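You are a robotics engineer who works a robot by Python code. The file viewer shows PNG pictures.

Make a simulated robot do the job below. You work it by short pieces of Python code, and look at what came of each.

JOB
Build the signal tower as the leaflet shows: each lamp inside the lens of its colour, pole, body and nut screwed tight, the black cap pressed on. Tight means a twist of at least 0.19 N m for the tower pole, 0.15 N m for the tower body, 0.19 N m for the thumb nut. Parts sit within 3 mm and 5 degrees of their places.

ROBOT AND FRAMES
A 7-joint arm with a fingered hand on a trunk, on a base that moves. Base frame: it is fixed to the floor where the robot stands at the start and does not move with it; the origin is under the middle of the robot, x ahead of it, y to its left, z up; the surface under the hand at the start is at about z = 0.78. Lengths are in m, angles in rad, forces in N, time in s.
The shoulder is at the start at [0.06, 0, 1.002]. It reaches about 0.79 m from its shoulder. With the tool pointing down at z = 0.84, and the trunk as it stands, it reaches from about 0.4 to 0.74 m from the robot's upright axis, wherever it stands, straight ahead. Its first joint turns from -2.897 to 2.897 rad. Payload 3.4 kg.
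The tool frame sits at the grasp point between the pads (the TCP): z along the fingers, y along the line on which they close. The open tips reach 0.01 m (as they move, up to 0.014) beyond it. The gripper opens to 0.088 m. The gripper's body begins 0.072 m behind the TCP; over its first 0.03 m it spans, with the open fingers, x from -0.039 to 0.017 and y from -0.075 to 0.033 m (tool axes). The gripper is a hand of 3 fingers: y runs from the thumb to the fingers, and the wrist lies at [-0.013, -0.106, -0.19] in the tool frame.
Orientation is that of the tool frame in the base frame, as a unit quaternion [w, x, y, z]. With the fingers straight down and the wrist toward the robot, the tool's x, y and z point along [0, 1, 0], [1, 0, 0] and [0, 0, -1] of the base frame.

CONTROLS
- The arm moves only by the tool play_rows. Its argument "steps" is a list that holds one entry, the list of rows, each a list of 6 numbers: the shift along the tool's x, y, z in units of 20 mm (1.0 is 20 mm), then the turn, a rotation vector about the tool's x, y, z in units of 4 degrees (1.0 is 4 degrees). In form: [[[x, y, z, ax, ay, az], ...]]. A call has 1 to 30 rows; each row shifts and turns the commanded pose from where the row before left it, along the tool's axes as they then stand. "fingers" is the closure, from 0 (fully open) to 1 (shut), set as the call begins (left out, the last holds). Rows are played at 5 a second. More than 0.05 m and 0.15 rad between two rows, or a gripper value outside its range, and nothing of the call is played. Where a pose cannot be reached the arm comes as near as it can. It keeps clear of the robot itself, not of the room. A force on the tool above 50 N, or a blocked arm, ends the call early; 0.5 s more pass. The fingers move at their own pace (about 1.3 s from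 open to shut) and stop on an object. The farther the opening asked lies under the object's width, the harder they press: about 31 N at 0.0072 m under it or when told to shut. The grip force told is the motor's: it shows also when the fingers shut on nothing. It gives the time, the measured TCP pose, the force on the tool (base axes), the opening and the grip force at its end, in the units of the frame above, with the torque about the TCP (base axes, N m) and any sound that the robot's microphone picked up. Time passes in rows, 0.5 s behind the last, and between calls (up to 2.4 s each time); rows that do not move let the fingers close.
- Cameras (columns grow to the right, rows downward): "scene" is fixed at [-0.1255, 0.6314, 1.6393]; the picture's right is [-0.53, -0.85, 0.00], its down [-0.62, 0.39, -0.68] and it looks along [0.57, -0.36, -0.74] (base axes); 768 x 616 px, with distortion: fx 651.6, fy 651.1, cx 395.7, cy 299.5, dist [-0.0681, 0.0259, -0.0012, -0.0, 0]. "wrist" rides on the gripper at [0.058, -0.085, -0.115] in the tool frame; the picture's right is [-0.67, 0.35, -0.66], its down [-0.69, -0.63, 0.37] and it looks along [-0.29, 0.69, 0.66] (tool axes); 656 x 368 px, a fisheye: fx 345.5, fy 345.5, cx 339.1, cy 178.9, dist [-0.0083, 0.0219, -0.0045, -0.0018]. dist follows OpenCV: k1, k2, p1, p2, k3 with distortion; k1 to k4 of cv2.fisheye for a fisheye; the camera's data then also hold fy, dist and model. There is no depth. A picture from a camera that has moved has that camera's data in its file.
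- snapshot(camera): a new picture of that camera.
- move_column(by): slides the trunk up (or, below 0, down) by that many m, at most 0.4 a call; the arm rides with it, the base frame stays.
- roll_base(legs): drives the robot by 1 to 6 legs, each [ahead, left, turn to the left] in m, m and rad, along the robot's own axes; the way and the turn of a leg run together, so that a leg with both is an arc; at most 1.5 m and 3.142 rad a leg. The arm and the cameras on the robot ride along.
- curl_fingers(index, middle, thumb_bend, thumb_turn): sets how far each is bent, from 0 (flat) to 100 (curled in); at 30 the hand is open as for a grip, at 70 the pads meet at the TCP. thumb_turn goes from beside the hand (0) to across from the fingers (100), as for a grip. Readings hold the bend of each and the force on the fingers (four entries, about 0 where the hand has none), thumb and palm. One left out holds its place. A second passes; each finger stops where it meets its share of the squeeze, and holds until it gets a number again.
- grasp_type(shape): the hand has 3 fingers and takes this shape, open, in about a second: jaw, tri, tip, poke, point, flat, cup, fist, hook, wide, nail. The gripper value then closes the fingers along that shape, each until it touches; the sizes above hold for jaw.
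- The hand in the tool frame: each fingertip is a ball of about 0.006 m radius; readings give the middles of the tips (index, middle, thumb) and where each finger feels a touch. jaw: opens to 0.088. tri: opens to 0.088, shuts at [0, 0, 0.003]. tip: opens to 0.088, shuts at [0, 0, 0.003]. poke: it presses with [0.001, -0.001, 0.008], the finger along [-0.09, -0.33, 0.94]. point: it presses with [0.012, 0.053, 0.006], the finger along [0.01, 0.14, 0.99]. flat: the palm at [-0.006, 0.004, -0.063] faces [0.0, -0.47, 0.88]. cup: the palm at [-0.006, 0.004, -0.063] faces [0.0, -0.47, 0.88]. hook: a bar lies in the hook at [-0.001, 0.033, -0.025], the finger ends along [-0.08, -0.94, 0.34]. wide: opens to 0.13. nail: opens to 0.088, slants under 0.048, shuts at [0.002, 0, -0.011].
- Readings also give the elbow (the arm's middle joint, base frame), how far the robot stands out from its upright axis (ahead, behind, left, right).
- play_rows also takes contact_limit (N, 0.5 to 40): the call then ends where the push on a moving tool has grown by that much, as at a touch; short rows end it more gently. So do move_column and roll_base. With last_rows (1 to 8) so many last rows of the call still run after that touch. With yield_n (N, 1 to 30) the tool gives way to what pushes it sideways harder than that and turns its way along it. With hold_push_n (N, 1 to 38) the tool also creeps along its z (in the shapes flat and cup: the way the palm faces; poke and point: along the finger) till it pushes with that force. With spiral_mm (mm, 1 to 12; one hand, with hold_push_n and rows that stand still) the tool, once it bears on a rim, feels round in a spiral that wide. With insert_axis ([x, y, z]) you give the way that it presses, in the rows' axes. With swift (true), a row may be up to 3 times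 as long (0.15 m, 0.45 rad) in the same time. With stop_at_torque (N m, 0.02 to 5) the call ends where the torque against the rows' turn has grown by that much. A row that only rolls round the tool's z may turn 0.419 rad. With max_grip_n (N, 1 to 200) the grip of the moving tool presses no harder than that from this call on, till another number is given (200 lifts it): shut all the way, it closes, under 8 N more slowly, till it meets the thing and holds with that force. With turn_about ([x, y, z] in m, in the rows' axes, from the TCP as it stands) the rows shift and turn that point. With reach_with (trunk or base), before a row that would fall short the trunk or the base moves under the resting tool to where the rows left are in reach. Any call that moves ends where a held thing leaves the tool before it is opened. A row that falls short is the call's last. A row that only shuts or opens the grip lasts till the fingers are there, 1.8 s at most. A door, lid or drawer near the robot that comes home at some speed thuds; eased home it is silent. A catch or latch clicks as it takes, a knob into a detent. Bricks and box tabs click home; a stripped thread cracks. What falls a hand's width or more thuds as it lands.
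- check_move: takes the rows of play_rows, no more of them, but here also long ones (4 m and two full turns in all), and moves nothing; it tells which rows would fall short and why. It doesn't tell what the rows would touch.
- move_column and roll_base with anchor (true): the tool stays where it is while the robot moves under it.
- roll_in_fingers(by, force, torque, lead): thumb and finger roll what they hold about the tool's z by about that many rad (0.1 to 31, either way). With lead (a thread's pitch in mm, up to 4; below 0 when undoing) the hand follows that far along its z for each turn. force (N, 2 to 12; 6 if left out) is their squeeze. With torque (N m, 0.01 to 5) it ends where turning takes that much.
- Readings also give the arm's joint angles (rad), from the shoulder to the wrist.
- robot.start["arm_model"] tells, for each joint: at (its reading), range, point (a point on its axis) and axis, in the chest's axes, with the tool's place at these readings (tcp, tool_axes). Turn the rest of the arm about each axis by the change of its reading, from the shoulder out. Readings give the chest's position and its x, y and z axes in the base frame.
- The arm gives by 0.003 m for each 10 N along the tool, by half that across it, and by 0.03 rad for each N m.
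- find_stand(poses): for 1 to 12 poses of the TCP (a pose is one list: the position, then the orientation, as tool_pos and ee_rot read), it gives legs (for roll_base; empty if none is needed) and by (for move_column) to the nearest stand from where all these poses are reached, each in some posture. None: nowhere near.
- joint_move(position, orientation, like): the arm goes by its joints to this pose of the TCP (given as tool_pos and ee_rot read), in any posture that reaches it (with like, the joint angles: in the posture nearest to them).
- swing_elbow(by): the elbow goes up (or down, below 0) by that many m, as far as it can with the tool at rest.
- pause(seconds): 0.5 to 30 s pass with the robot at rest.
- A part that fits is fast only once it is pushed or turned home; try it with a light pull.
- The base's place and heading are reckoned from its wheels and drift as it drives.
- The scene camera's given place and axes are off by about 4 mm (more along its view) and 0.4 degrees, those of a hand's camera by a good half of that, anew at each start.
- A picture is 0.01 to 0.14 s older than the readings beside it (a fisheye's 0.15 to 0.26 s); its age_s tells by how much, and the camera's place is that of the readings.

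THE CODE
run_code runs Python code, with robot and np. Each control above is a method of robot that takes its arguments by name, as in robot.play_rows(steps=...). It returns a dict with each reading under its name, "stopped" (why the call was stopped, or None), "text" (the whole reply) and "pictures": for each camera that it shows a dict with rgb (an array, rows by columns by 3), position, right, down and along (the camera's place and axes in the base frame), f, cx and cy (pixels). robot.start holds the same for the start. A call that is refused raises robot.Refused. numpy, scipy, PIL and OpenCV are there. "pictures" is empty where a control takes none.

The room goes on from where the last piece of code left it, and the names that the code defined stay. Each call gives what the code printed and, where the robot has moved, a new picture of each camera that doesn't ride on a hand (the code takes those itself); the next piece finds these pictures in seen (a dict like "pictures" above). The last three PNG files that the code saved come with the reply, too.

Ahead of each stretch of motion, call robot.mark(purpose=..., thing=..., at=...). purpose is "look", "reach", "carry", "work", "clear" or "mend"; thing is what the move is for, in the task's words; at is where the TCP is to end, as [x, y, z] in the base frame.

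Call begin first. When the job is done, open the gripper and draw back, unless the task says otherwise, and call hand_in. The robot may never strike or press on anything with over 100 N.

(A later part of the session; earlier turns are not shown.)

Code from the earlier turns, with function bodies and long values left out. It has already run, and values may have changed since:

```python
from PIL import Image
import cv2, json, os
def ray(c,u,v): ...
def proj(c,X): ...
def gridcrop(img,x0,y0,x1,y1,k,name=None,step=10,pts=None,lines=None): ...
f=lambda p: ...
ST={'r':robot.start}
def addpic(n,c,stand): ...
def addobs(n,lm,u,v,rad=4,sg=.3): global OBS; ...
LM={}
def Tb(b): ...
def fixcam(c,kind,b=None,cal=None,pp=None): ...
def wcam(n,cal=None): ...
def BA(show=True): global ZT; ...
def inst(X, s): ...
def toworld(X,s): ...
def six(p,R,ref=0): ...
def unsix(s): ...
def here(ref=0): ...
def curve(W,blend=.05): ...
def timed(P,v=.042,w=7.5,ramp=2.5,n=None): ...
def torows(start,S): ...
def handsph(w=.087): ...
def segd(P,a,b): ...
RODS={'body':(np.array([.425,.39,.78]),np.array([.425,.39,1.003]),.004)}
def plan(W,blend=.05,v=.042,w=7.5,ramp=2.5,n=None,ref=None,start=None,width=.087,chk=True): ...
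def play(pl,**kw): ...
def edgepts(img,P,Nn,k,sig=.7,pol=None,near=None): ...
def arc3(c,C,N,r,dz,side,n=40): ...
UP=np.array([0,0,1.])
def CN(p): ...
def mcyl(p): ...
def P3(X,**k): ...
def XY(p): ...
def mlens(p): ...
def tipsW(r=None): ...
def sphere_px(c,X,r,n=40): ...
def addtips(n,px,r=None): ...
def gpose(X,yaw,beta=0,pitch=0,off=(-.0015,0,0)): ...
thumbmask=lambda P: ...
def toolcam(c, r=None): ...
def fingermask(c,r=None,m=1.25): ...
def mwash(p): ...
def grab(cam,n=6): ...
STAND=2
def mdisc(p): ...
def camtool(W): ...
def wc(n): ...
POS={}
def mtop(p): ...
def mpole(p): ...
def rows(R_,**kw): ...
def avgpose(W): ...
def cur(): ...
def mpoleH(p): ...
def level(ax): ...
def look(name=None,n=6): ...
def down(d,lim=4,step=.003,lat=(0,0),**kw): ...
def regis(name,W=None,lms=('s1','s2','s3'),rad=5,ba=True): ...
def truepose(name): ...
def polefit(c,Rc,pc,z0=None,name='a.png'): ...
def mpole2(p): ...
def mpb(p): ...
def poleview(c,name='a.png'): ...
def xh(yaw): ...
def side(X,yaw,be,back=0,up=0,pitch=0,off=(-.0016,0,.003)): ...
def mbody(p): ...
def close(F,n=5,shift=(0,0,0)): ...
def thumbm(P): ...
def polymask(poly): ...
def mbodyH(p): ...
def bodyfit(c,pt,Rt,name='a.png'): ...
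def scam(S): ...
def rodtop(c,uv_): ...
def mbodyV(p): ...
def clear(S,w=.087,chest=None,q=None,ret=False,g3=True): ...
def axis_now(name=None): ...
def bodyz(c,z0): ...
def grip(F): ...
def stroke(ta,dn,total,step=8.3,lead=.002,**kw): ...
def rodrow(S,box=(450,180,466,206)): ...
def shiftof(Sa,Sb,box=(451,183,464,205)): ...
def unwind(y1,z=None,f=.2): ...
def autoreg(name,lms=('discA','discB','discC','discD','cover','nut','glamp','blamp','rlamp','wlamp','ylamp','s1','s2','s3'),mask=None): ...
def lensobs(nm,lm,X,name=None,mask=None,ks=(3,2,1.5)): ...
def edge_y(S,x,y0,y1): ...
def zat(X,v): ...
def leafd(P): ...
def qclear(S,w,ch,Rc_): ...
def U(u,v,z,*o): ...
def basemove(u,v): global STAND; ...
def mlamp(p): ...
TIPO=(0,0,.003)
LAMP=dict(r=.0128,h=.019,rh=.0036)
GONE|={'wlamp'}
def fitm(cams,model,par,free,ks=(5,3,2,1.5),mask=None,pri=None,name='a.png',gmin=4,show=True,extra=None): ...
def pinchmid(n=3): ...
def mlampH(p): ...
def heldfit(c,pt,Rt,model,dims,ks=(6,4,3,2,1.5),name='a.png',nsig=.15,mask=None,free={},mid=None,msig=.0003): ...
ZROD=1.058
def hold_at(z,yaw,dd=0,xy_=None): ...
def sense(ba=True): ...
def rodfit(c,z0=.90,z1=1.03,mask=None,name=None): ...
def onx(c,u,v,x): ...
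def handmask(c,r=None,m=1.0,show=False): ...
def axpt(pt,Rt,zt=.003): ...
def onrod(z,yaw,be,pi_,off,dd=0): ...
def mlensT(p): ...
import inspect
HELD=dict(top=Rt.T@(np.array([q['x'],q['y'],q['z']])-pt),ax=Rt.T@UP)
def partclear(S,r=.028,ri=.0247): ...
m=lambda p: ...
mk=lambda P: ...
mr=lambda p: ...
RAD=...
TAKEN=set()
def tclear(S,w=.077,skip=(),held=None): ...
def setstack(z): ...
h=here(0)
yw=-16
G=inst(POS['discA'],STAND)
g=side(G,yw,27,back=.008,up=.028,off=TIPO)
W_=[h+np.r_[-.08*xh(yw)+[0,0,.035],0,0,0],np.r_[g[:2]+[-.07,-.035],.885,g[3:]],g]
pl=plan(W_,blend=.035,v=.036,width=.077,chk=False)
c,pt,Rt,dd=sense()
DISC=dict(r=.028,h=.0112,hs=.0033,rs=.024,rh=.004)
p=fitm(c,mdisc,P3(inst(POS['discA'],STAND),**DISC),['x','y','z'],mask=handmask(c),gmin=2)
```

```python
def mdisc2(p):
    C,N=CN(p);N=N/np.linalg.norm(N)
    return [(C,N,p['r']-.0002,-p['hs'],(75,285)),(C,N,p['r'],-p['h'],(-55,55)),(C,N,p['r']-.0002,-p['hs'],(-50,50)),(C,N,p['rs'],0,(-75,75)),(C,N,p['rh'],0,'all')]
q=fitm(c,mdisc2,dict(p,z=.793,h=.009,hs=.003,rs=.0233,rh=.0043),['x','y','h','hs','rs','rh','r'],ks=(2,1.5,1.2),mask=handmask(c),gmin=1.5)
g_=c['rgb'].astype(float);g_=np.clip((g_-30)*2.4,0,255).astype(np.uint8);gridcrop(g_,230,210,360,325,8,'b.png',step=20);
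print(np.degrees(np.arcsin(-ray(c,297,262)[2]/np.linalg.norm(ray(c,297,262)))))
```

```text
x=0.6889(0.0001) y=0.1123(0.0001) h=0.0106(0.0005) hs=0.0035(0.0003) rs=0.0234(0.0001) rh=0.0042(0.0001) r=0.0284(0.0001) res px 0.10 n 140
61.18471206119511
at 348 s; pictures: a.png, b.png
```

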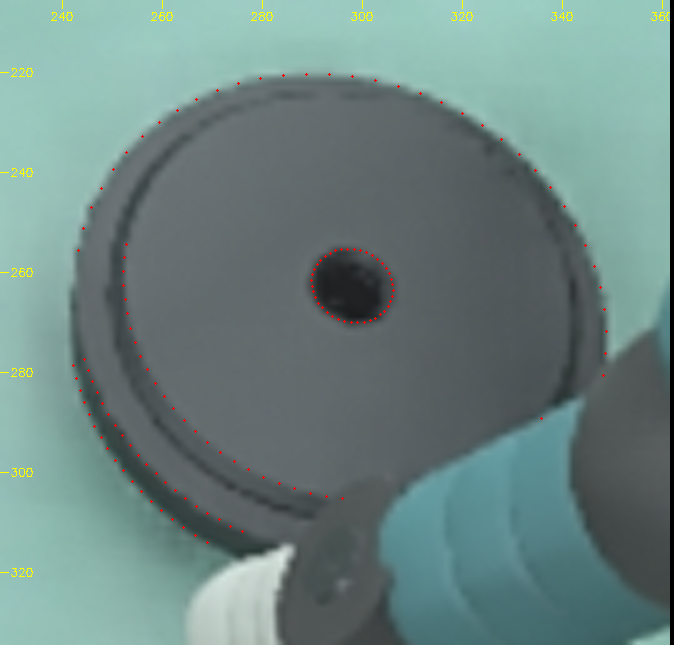

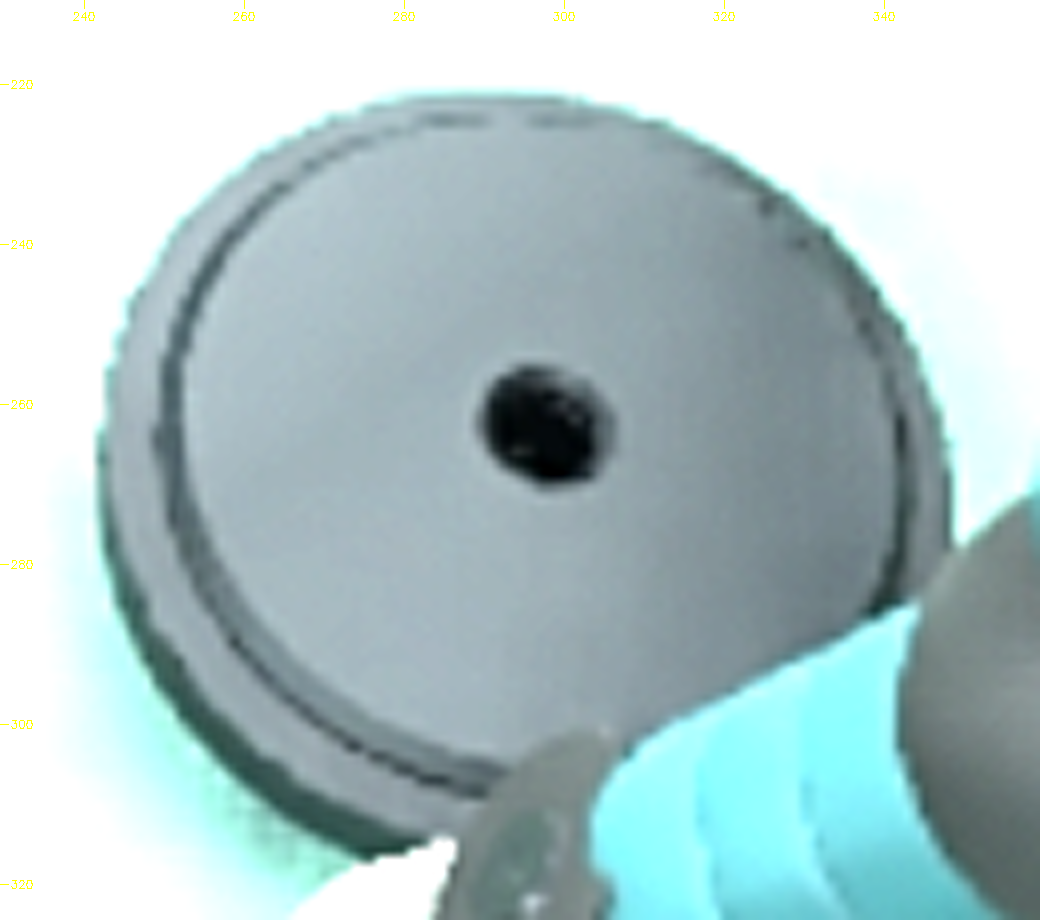

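```python
DISC=dict(r=.0282,h=.0106,hs=.0034,rs=.0233,rh=.0042)
PD=dict(q)
G=np.array([q['x'],q['y'],.7872]);OFF=(0,-.002,.003)
g=side(G,yw,27,off=OFF)
robot.mark(purpose='reach',thing='black disc',at=[float(x) for x in g[:3]])
pl=plan([g+[0,0,.012,0,0,0],g],blend=.01,v=.008,width=.077,chk=False)
r=play(pl,contact_limit=2.5)
c,pt,Rt,dd=sense()
q=fitm(c,mdisc2,dict(PD,**DISC),['x','y','z'],mask=handmask(c),gmin=1.5,ks=(3,2,1.5))
print('disc top in tool',Rt.T@(np.array([q['x'],q['y'],q['z']])-pt),'tips z',[(pt+Rt@np.array(t))[2].round(4) for t in r['fingertips']],r['finger forces'],r['touch'])
Image.fromarray(cv2.resize(c['rgb'],None,fx=2,fy=2,interpolation=cv2.INTER_CUBIC)).save('b.png')
```

```text
t 350.3 p [0.6913, 0.1094, 0.7883] yaw -15.9 up [ 0.456  0.003 -0.89 ] F [0.4, -0.2, 0.0] M [-0.01, 0.0, -0.02] w 0.0759 0.1 stop None
  err [ 0.0009 -0.001  -0.0016  0.1418  0.1264 -0.1913]
V49 [] dd [-0. -0.  0. -0. -0. -0.]
x=0.6896(0.0002) y=0.1118(0.0001) z=0.7922(0.0003) res px 0.12 n 141
Traceback (most recent call last):
  File "code107", line 10, in <module>
    print('disc top in tool',Rt.T@(np.array([q['x'],q['y'],q['z']])-pt),'tips z',[(pt+Rt@np.array(t))[2].round(4) for t in r['fingertips']],r['finger forces'],r['touch'])
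                                                                                                                                                               ~^^^^^^^^^
KeyError: 'touch'
at 350 s; pictures: scene, a.png
```

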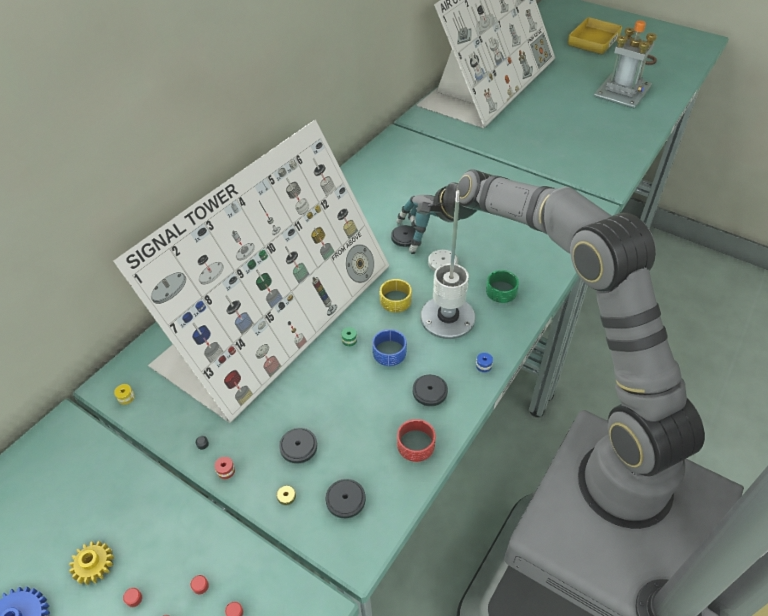

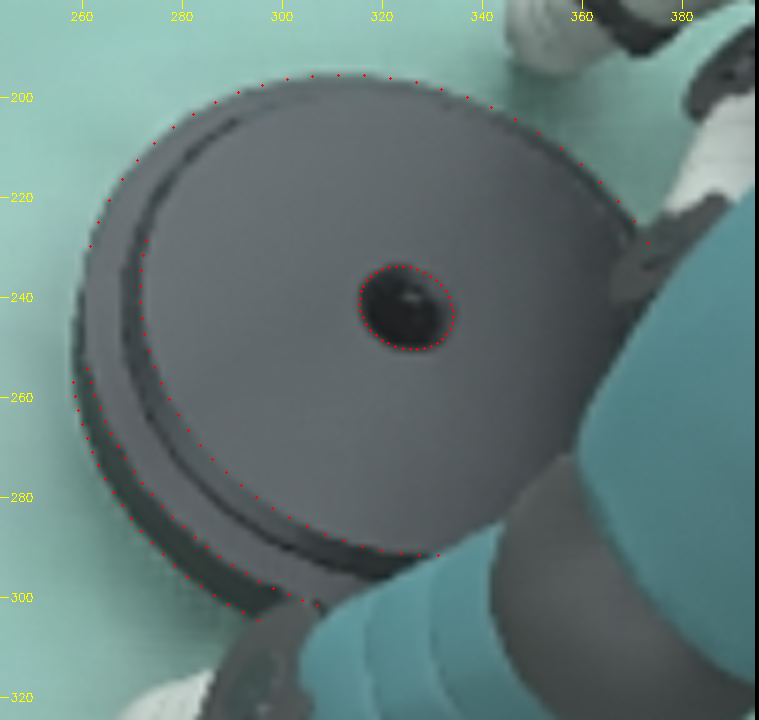

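```python
print('disc top in tool',Rt.T@(np.array([q['x'],q['y'],q['z']])-pt),'tips z',[(pt+Rt@np.array(t))[2].round(4) for t in r['fingertips']],r['finger forces'],pt)
print(xh(yw)@(np.array([q['x'],q['y'],q['z']])-pt-Rt@np.array([.0003,0,.003])))
Image.fromarray(cv2.resize(c['rgb'],None,fx=2,fy=2,interpolation=cv2.INTER_CUBIC)).save('b.png')
```

```text
disc top in tool [ 0.0036 -0.0021 -0.0025] tips z [np.float64(0.7859), np.float64(0.8204), np.float64(0.7869)] [0.0, 0.0, 0.0, 0.1, 0.1, 0.0] [0.6911 0.1092 0.7883]
0.0004005220848328918
at 350 s; pictures: b.png
```

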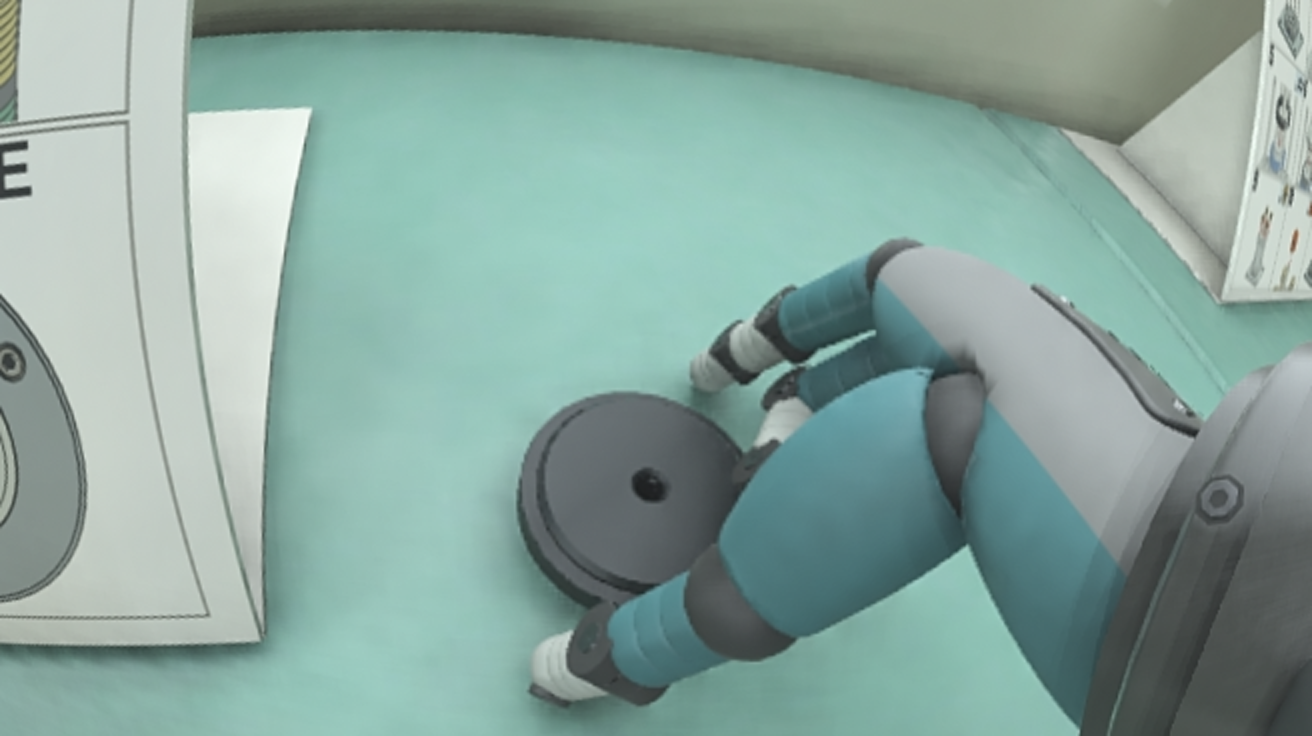

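```python
r=grip(12)
HELD=dict(top=Rt.T@(np.array([q['x'],q['y'],q['z']])-pt),ax=Rt.T@UP)
print(r.get('touch'))
c,pt,Rt,dd=sense()
p=heldfit(c,pt,Rt,mdisc2,dict(DISC),ks=(4,3,2,1.5))
TAKEN.add('discA');GONE.add('discA')
```

```text
t 351.9 p [0.6908, 0.1095, 0.7905] yaw -15.9 up [ 0.457  0.002 -0.89 ] F [-0.9, 1.0, 2.7] M [0.03, 0.08, 0.03] w 0.0508 11.9 stop None
   [[0.0004, 0.0284, 0.0037], [-0.0076, -0.0021, -0.0429], [0.0001, -0.0331, 0.0031]] [10.3, 0.0, 0.0, 0.1, 12.3, 0.0]
[[-0.0003, 0.0265, 0.0045], None, [0.0003, -0.0313, 0.0041]]
V50 [] dd [-0.  0.  0. -0. -0. -0.]
x=0.6891(0.0002) y=0.1129(0.0001) z=0.7950(0.0003) nx=0.0065(0.0065) ny=-0.0050(0.0078) res px 0.15 n 130
top [ 0.0041 -0.0021 -0.0024] bot [-0.0007 -0.0022  0.0071] level [26.9 -0.6] mid [ 0.     -0.0024  0.0043] bottom world [0.6891 0.113  0.7844]
at 352 s; pictures: scene, a.png
```

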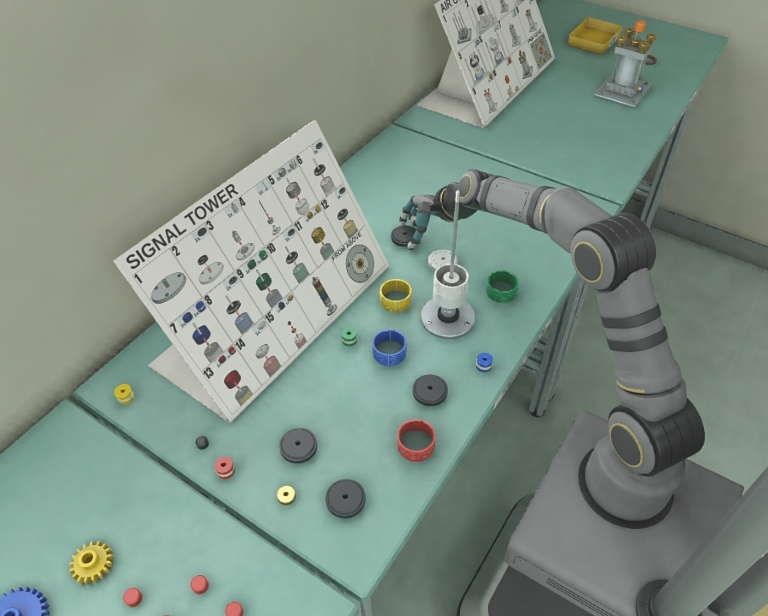

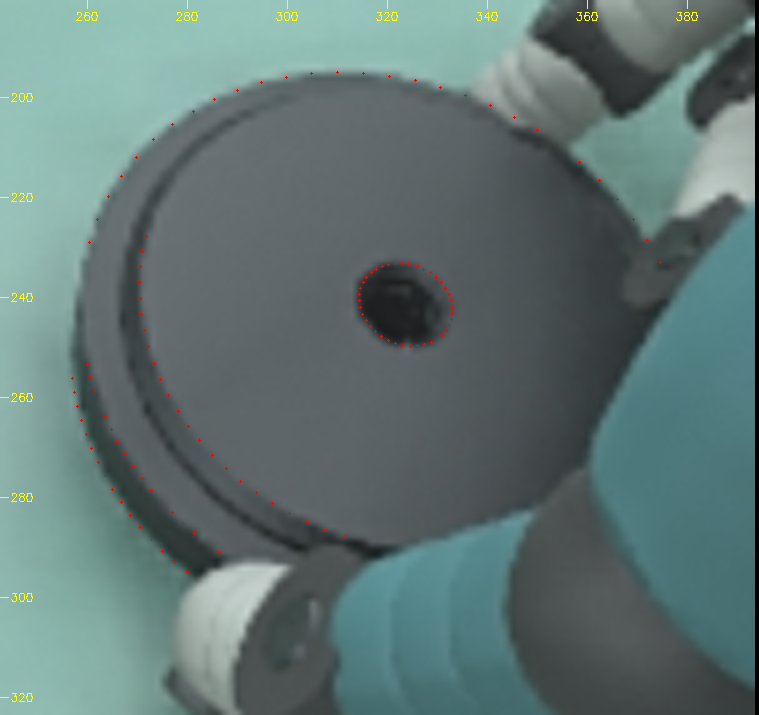

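```python
yw=-16
a=hold_at(1.069,yw);h=here(0)
W_=[h+[0,0,.05,0,0,0],np.r_[a[:2]+(h[:2]-a[:2])*.45,a[2]+.012,a[3:]],a+[0,0,.02,0,0,0],a]
pl=plan(W_,blend=[.04,.05,.02],v=.036,ramp=3,width=.056);partclear(pl[0],.028,.004)
robot.mark(purpose='carry',thing='black disc',at=[float(x) for x in hold_at(.885,yw)[:3]])
r=play(pl)
c,pt,Rt,dd=sense()
p=heldfit(c,pt,Rt,mdisc2,dict(DISC),ks=(4,3,2,1.5))
print(inst(LM['stud'],STAND))
Image.fromarray(cv2.resize(c['rgb'],None,fx=2,fy=2,interpolation=cv2.INTER_CUBIC)).save('b.png')
S_=grab('scene',6);sc=scam(S_);u_=proj(sc,np.r_[inst(LM['stud'],STAND)[:2],1.058])[0].astype(int);gridcrop(S_['rgb'],u_[0]-45,u_[1]-45,u_[0]+45,u_[1]+55,9,'c.png',step=20);
```

```text
clear {'leaf': (0.059, 0, 9), 'tower': (0.025, 14, 9), 'tower-arm': (0.051, 4, 17), 'stack-arm': (0.078, 0, 17)} ikerr 0.0000 j6 0.46 q [ 0.38 -0.28  0.02  1.54  0.15  1.11  0.5 ]
15 rows; every row is in reach
fingertips at the last pose, as now bent (base frame): [[0.503, 0.153, 1.072], [0.465, 0.136, 1.11], [0.444, 0.171, 1.072]]
part-rod clearance 0.0110 at row 13
t 356.3 p [0.4764, 0.1601, 1.0748] yaw -15.9 up [ 0.448  0.005 -0.894] F [-0.3, 0.7, 0.5] M [0.0, 0.01, 0.03] w 0.0497 11.8 stop None
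  err [ 0.002   0.001  -0.0008  0.149  -0.3195  0.312 ]
V51 ['glamp', 's1'] dd [ 0.0004  0.0004  0.0002  0.0104  0.0718 -0.0372]
x=0.4756(0.0002) y=0.1634(0.0001) z=1.0793(0.0003) nx=0.0218(0.0065) ny=0.0135(0.0092) res px 0.22 n 131
top [ 0.0048 -0.0016 -0.0025] bot [-0.0001 -0.0018  0.0069] level [27.6 -1.2] mid [ 0.0003 -0.0018  0.0038] bottom world [0.4753 0.1632 1.0688]
[0.4732 0.1623 0.8066]
at 356 s; pictures: scene, a.png, b.png, c.png
```

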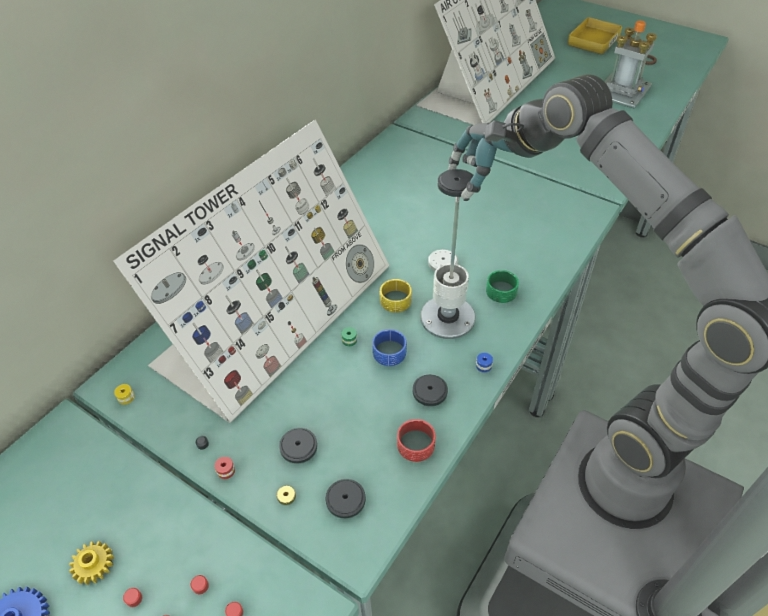

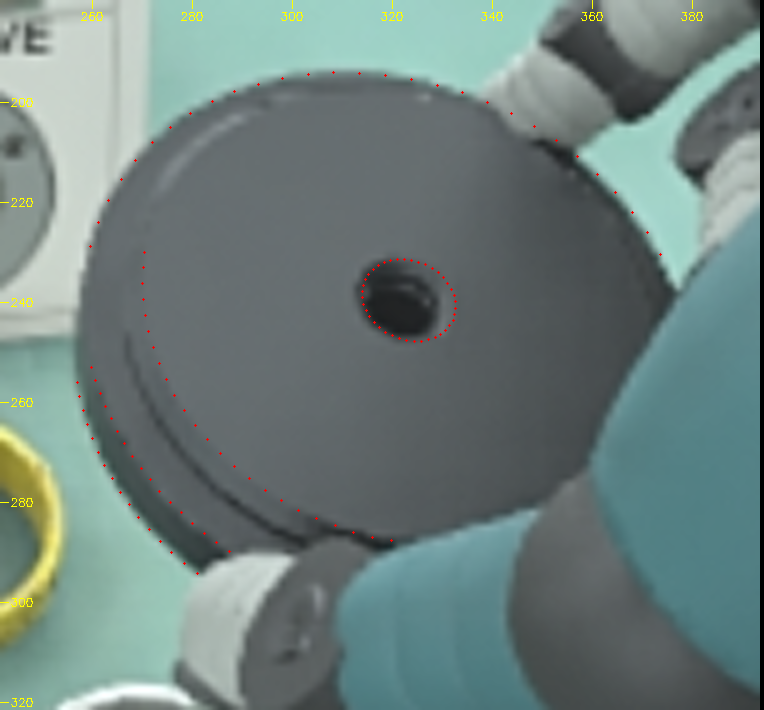

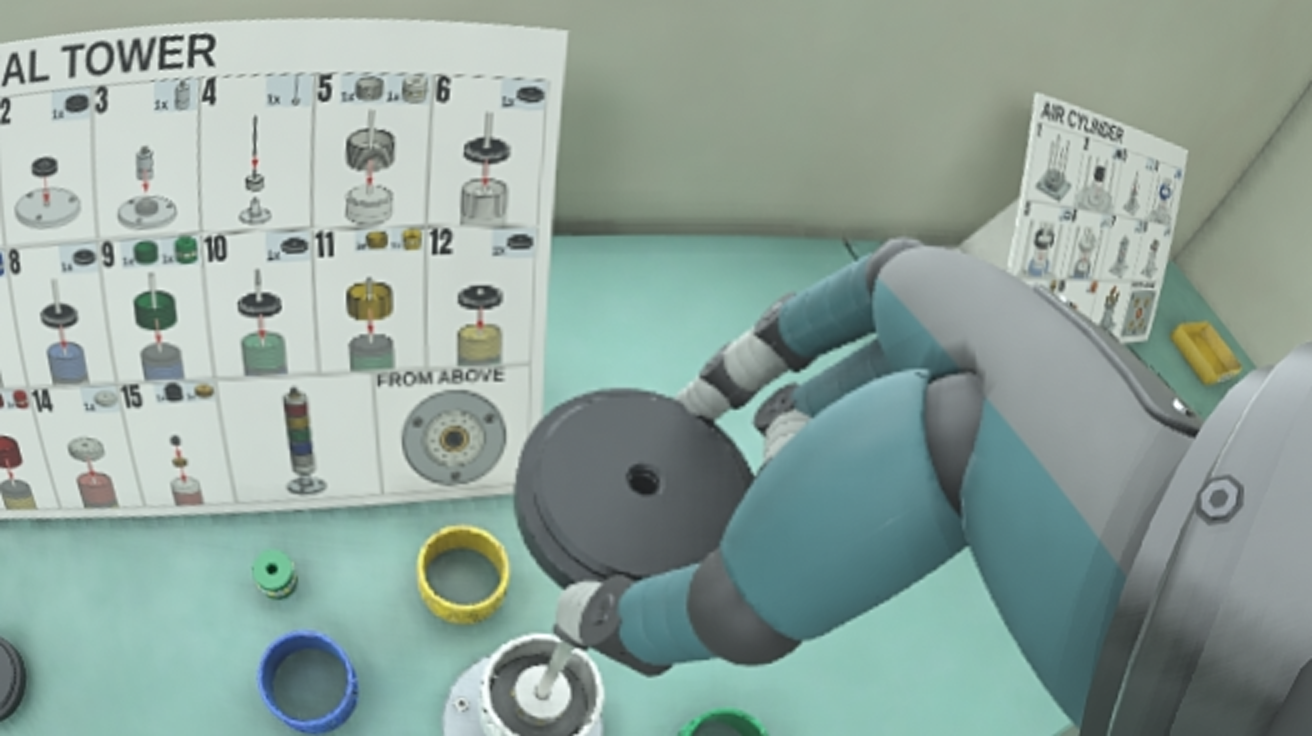

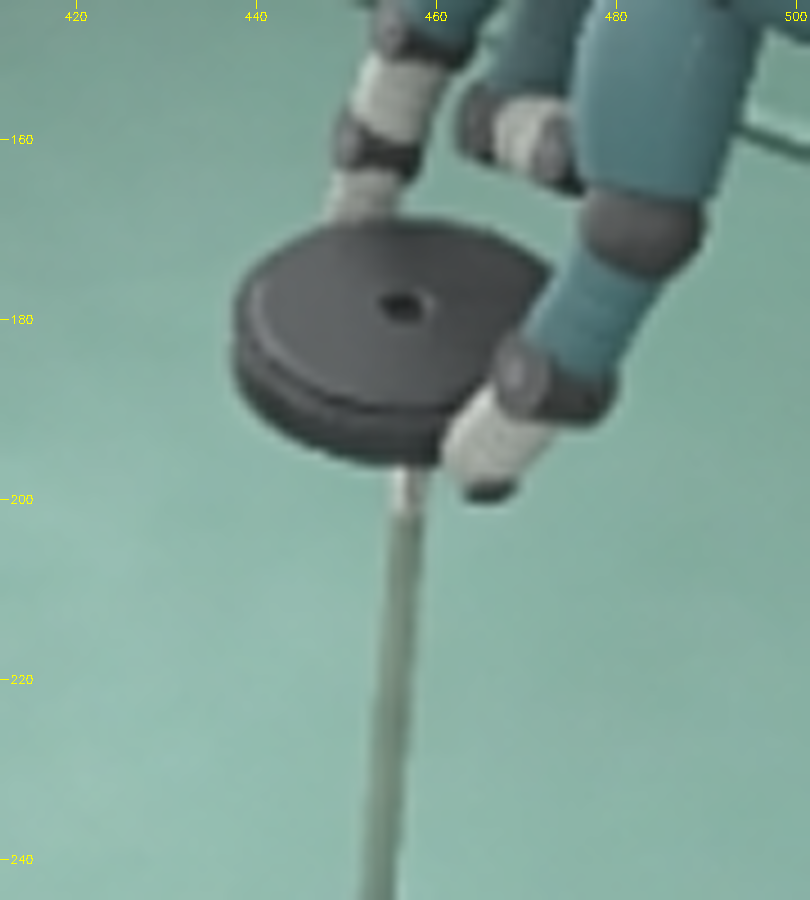

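```python
def smask(sc,pt,Rt,r=None):
    r=r or ST['r'];T=np.array(r['fingertips']);segs=[]
    K=np.array([0,np.interp(T[2,1],[-.05,-.035,-.019],[-.0345,-.037,-.0322]),-.041])
    for A_,B_,rad in((T[2],K,.0085),(K,np.array([0,-.02,-.06]),.012),(T[0],T[0]+[0,.006,-.03],.007)):
        for t in np.linspace(0,1,8):
            Y=pt+Rt@(A_+(B_-A_)*t);segs.append((proj(sc,Y)[0],rad/np.linalg.norm(Y-sc['position'])*651+1))
    return lambda P:np.any([np.linalg.norm(P-a,axis=1)<b for a,b in segs],0)
def mdiscS(p):
    C,N=CN(p);N=N/np.linalg.norm(N)
    return [(C,N,p['rs'],0,(150,210)),(C,N,p['r'],-p['h'],(-80,80)),(C,N,p['r'],-p['hs'],(80,120)),(C,N,p['r'],-p['hs'],(240,280)),(C,N,p['rh'],0,'all')]
mk=smask(sc,pt,Rt)
N_=Rt@HELD['ax']
qs=fitm(sc,mdiscS,P3(pt+Rt@HELD['top'],nx=N_[0],ny=N_[1],**DISC),['x','y'],ks=(3,2,1.5),mask=mk,gmin=2,name='a.png')
print('scene disc bottom',np.array([qs['x'],qs['y'],qs['z']])-N_*DISC['h'])
print('rod',rodfit(sc,.92,1.025,name='b.png'))
print('rod wrist',rodfit(c,.885,.94,mask=handmask(c),name=None))
qq=fitm(c,lambda p:[(CN(p)[0],UP,.0276,0,(100,260)),(CN(p)[0],UP,.0247,0,'all')],P3([.4732,.1622,.885]),['x','y'],ks=(3,2,1.5),mask=handmask(c),gmin=2,name='c.png')
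```

```text
x=0.4740(0.0002) y=0.1641(0.0002) res px 0.12 n 122
scene disc bottom [0.4737 0.164  1.0688]
a=-0.0002(0.0004) b=-0.0004(0.0004) res px 0.10 n 42
rod [-0.0003 -0.0003 -0.    ]
a=0.0001(0.0003) b=0.0001(0.0002) res px 0.19 n 42
rod wrist [0.     0.0001 0.    ]
x=0.4743(0.0002) y=0.1618(0.0002) res px 0.21 n 55
at 356 s; pictures: a.png, b.png, c.png
```

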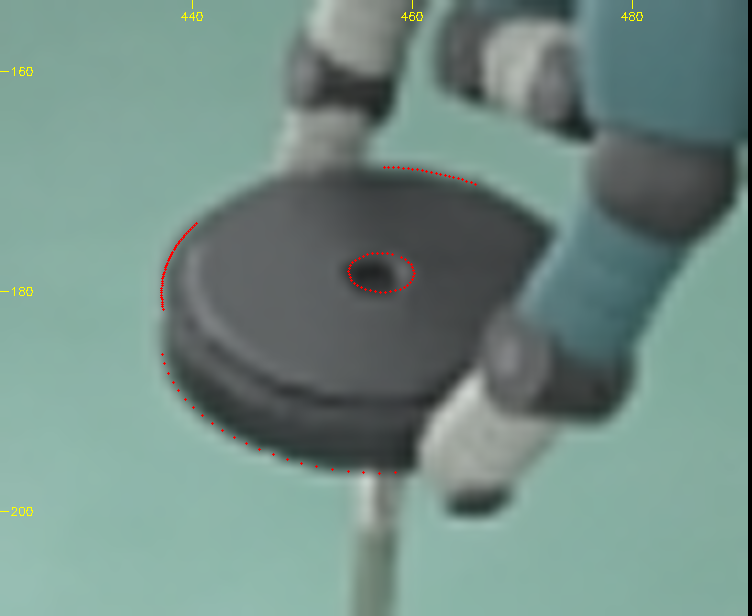

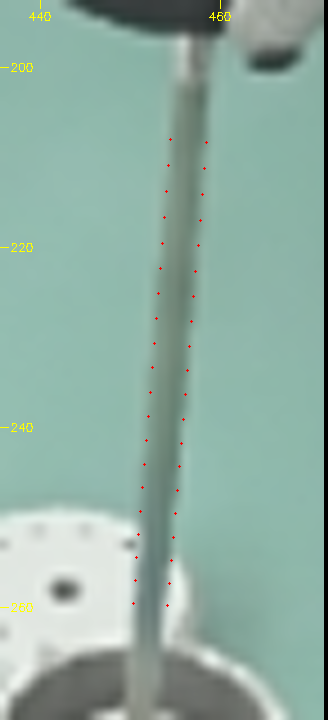

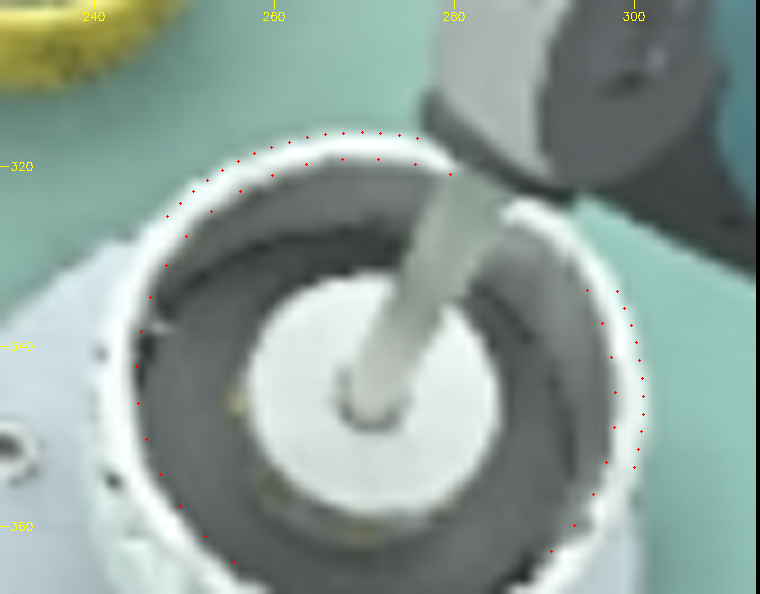

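```python
z0=here(0)[2]
r=down(.026,lim=3,lat=(-.0013,-.0014))
print('sank',z0-here(0)[2])
c,pt,Rt,dd=sense()
p=heldfit(c,pt,Rt,mdisc2,dict(DISC),ks=(4,3,2,1.5))
```

```text
t 358.6 p [0.4744, 0.1579, 1.0489] yaw -15.9 up [ 0.448  0.005 -0.894] F [-1.8, -0.2, 1.4] M [0.04, 0.0, -0.01] w 0.0495 11.8 stop None
  err [-0.0009 -0.001  -0.0002  0.0448  0.0239  0.0058]
sank 0.02622758484796539
V52 ['glamp', 's1'] dd [-0.0002  0.0001 -0.0001  0.0081  0.0021  0.0381]
x=0.4743(0.0002) y=0.1614(0.0001) z=1.0527(0.0003) nx=0.0065(0.0069) ny=-0.0032(0.0087) res px 0.23 n 131
top [ 0.0044 -0.0015 -0.0021] bot [-0.0003 -0.0016  0.0073] level [26.5 -0.7] mid [ 0.0004 -0.0015  0.0037] bottom world [0.4743 0.1615 1.0421]
at 359 s; pictures: scene, a.png
```

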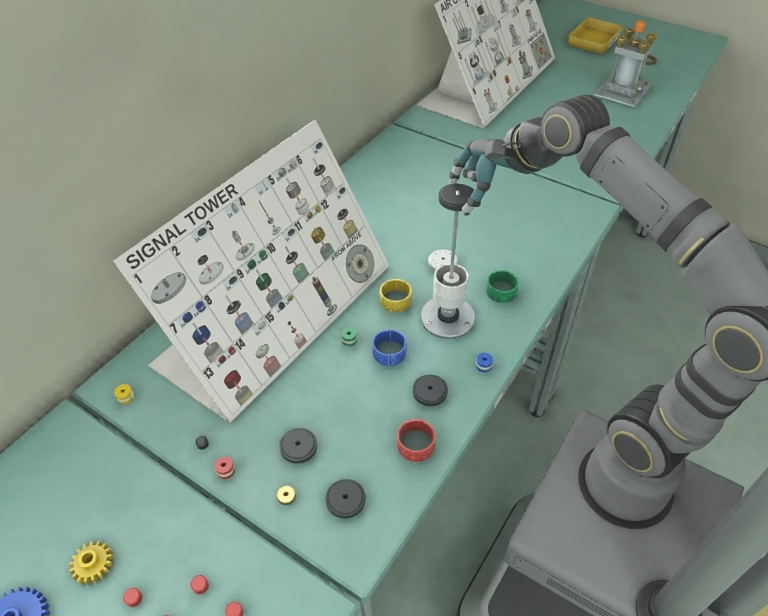

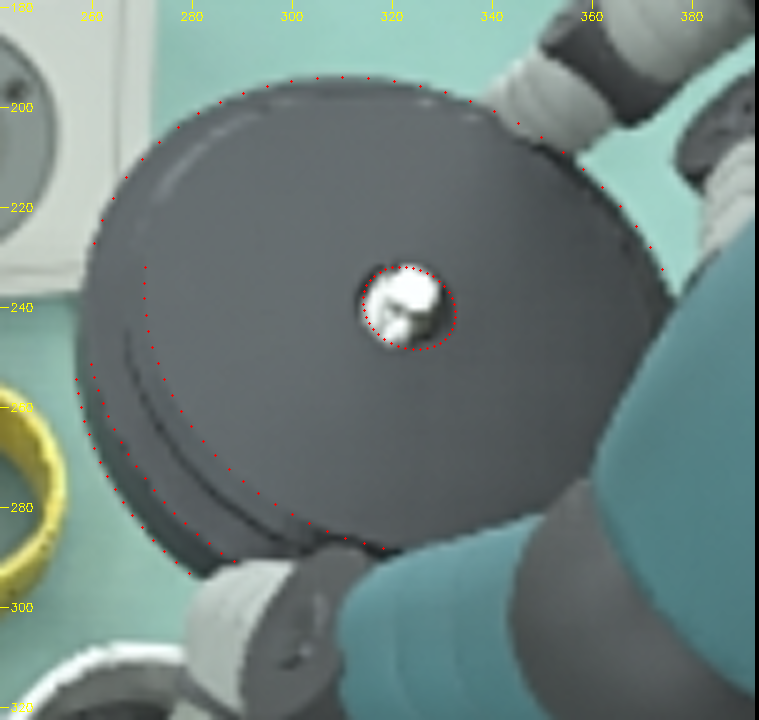

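```python
def slide(zbot,cur_bot,lat=(0,0),v=.022):
    h=here(0);d=cur_bot-zbot
    W_=[h+[lat[0],lat[1],-.01,0,0,0],h+[lat[0],lat[1],-d,0,0,0]]
    return play(plan(W_,blend=.005,v=v,ramp=2.5,chk=False))
r=slide(.895,1.0421,lat=(-.0008,.0003))
z0=here(0)[2]
if not r['stopped'] and np.linalg.norm(r['contact_force'])<5:
    r=down(.015,lim=4)
print('sank',z0-here(0)[2])
c,pt,Rt,dd=sense()
p=heldfit(c,pt,Rt,mdisc2,dict(DISC),ks=(4,3,2,1.5))
S_=grab('scene',6);gridcrop(S_['rgb'],415,240,490,335,10,'c.png',step=20);
```

```text
t 361.2 p [0.4741, 0.1586, 0.9011] yaw -15.9 up [ 0.448  0.005 -0.894] F [-0.2, -0.7, -1.2] M [-0.03, 0.0, -0.02] w 0.0502 12.1 stop None
  err [ 0.0002  0.0001 -0.0005  0.0602  0.0136  0.04  ]
t 363.1 p [0.4745, 0.1578, 0.8925] yaw -15.9 up [ 0.448  0.005 -0.894] F [-0.6, 1.0, 1.6] M [-0.03, 0.01, -0.02] w 0.0504 11.9 stop stopped in row 7: the force on the tool changed by as much as was asked; the commanded pose now lies on the row's line, as far along as the tool got
  err [ 0.0004 -0.0008  0.0064  0.      0.      0.    ]
sank 0.008600000000000052
V53 ['glamp', 's1'] dd [ 0.0002 -0.0002  0.     -0.0133 -0.0096 -0.0198]
x=0.4742(0.0002) y=0.1613(0.0001) z=0.8960(0.0004) nx=-0.0042(0.0078) ny=0.0011(0.0099) res px 0.23 n 125
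top [ 0.0045 -0.0012 -0.0015] bot [-0.0003 -0.0012  0.0079] level [26.6 -0. ] mid [ 0.0004 -0.0009  0.0034] bottom world [0.4743 0.1613 0.8854]
at 363 s; pictures: scene, a.png, c.png
```

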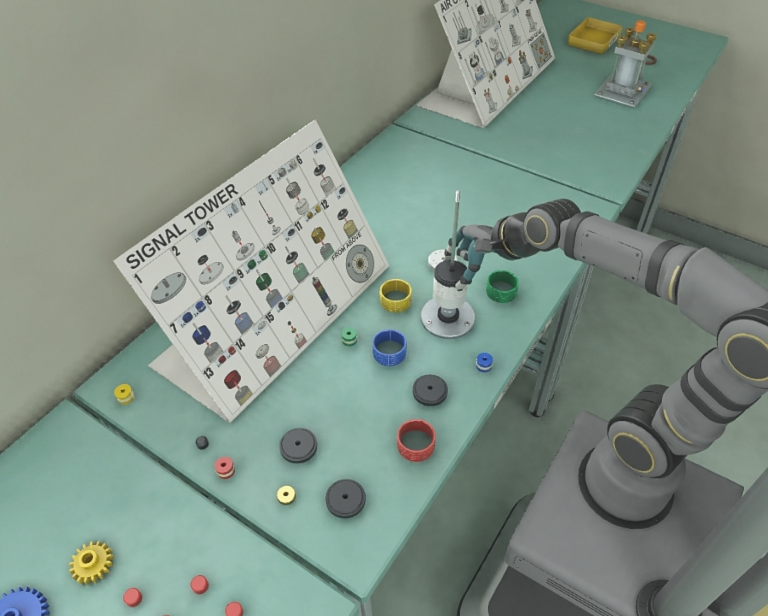

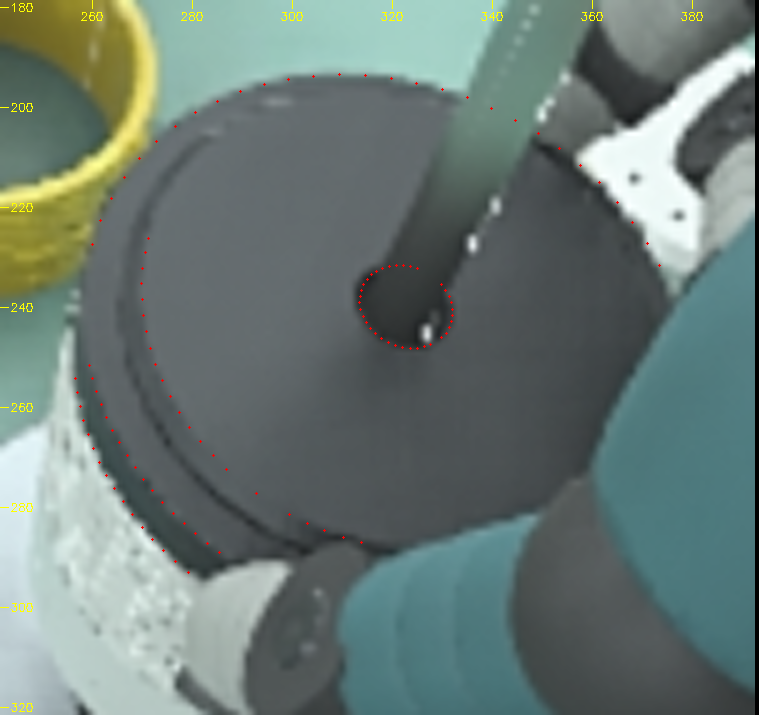

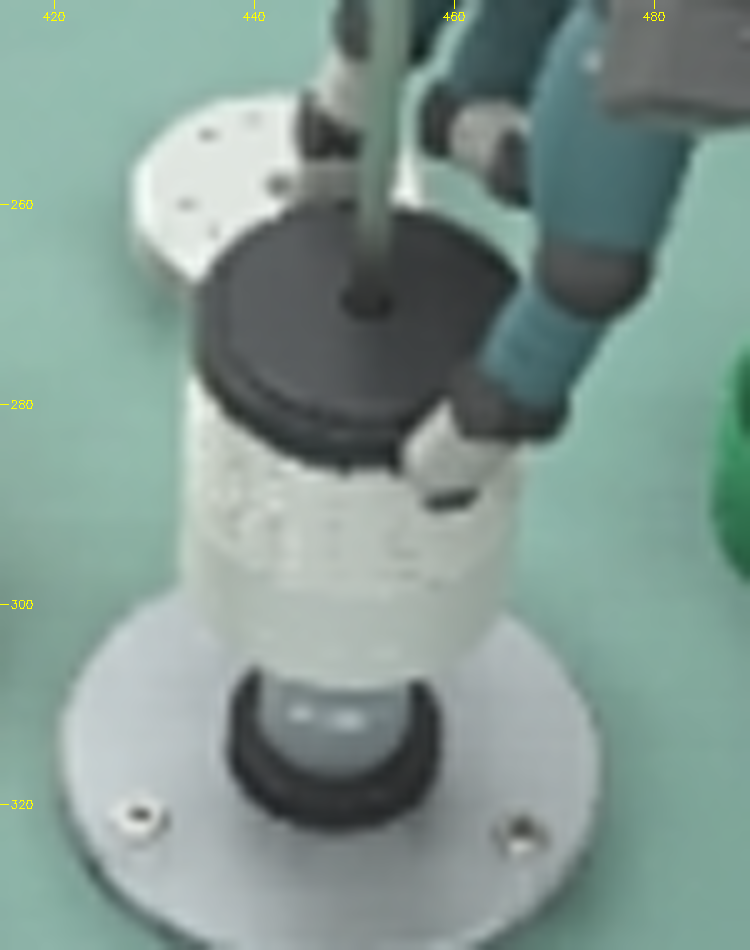

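```python
ZTOP=[.8606,.896];ZROD=1.056;setstack(.896)
h=here(0);yw0=h[3]
for yw in(-70,-80,-90):
    G=inst(LM['blamp'],STAND)-[0,0,.0065]
    g=side(G,yw,27,back=.005,up=.028,off=TIPO)
    W_=[h+np.r_[-.065*xh(yw0)+[0,0,.025],-8,0,0],np.r_[.385,.12,.90,(yw0+2*yw)/3,27,0],np.r_[g[:2]+[0,-.005],.86,g[3:]],g,side(G,yw,27,off=TIPO)]
    print(yw);pl=plan(W_,blend=.035,v=.036,width=.077);tclear(pl[0],skip=['blamp'])
```

```text
-70
clear {'tower': (0.026, 0, 4), 'stack': (0.01, 0, 9)} ikerr 0.0000 j6 0.56 q [ 0.3  -0.52  0.67  2.56 -0.56  0.96  2.45]
12 rows; every row is in reach
fingertips at the last pose, as now bent (base frame): [[0.365, 0.146, 0.79], [0.325, 0.165, 0.835], [0.344, 0.205, 0.792]]
parts {'discD': (0.03, 11, 9)}
-80
clear {'tower': (0.025, 0, 4), 'stack': (0.009, 0, 9)} ikerr 0.0000 j6 0.55 q [-0.01 -0.32  0.43  2.47 -0.7   1.19  2.76]
14 rows; every row is in reach
fingertips at the last pose, as now bent (base frame): [[0.36, 0.144, 0.791], [0.324, 0.171, 0.836], [0.349, 0.207, 0.792]]
parts {'discD': (0.026, 13, 9)}
-90
clear {'tower': (0.026, 0, 4), 'stack': (0.009, 0, 9)} ikerr 0.0000 j6 0.56 q [-0.16 -0.19  0.29  2.38 -0.69  1.32  2.92]
15 rows; every row is in reach
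fingertips at the last pose, as now bent (base frame): [[0.355, 0.144, 0.791], [0.324, 0.176, 0.836], [0.355, 0.207, 0.792]]
parts {'discD': (0.024, 14, 9)}
at 363 s; pictures: scene
```

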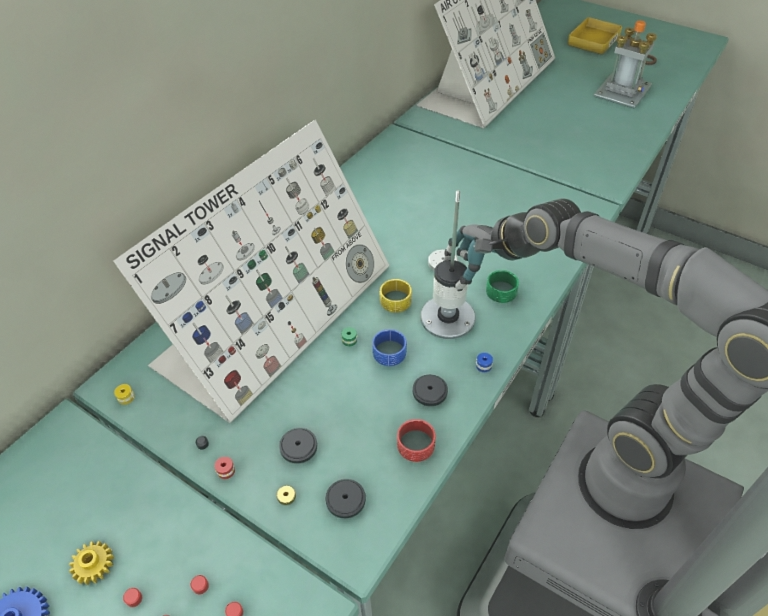

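```python
def release(thing,at,f=.12):
    robot.mark(purpose='clear',thing=thing,at=[float(x) for x in at[:3]]);return rows([[0]*6],fingers=f)
def mk_(purpose,thing,at): robot.mark(purpose=purpose,thing=thing,at=[float(x) for x in at[:3]])
def big(c,name='b.png'): Image.fromarray(cv2.resize(c['rgb'],None,fx=2,fy=2,interpolation=cv2.INTER_CUBIC)).save(name)
yw=-75
G=inst(LM['blamp'],STAND)-[0,0,.0065]
g=side(G,yw,27,back=.005,up=.028,off=TIPO)
W_=[h+np.r_[-.065*xh(yw0)+[0,0,.025],-8,0,0],np.r_[.385,.12,.90,(yw0+2*yw)/3,27,0],np.r_[g[:2]+[0,-.005],.86,g[3:]],g]
pl=plan(W_,blend=.035,v=.036,width=.077);tclear(pl[0],skip=['blamp'])
release('black disc',W_[0])
mk_('reach','blue lamp',side(G,yw,27,off=TIPO))
r=play(plan(W_,blend=.035,v=.036,chk=False));print(r['joint angles'])
c,pt,Rt,dd=sense()
LAMP['rh']=.0042
p=fitm(c,mlampH,P3(inst(LM['blamp'],STAND),**LAMP),['x','y'],mask=handmask(c),gmin=2);print(inst(LM['blamp'],STAND))
big(c)
```

```text
clear {'tower': (0.026, 0, 4), 'stack': (0.009, 0, 9)} ikerr 0.0000 j6 0.56 q [ 0.31 -0.55  0.66  2.48 -0.51  1.1   2.42]
12 rows; every row is in reach
fingertips at the last pose, as now bent (base frame): [[0.358, 0.144, 0.819], [0.319, 0.167, 0.863], [0.342, 0.205, 0.82]]
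parts {'discD': (0.041, 11, 9)}
t 364.8 p [0.4735, 0.1582, 0.8918] yaw -15.9 up [ 0.448  0.005 -0.894] F [-0.7, -0.8, -0.3] M [-0.01, -0.03, 0.0] w 0.0795 0.0 stop None
t 369.4 p [0.3482, 0.1726, 0.8241] yaw -75.1 up [ 0.455  0.003 -0.891] F [0.0, -0.1, -0.7] M [-0.02, -0.01, -0.01] w 0.0797 0.1 stop None
  err [-0.001   0.0013  0.001  -0.1419  0.0443 -0.1462]
[-0.791, -0.429, -0.264, 2.475, -0.89, 1.388, 2.782]
V54 ['s1'] dd [-0.0002  0.0004 -0.0003  0.0177 -0.0183  0.0359]
x=0.3554(0.0001) y=0.1729(0.0001) res px 0.28 n 197
[0.3553 0.1731 0.7989]
at 369 s; pictures: scene, a.png, b.png
```

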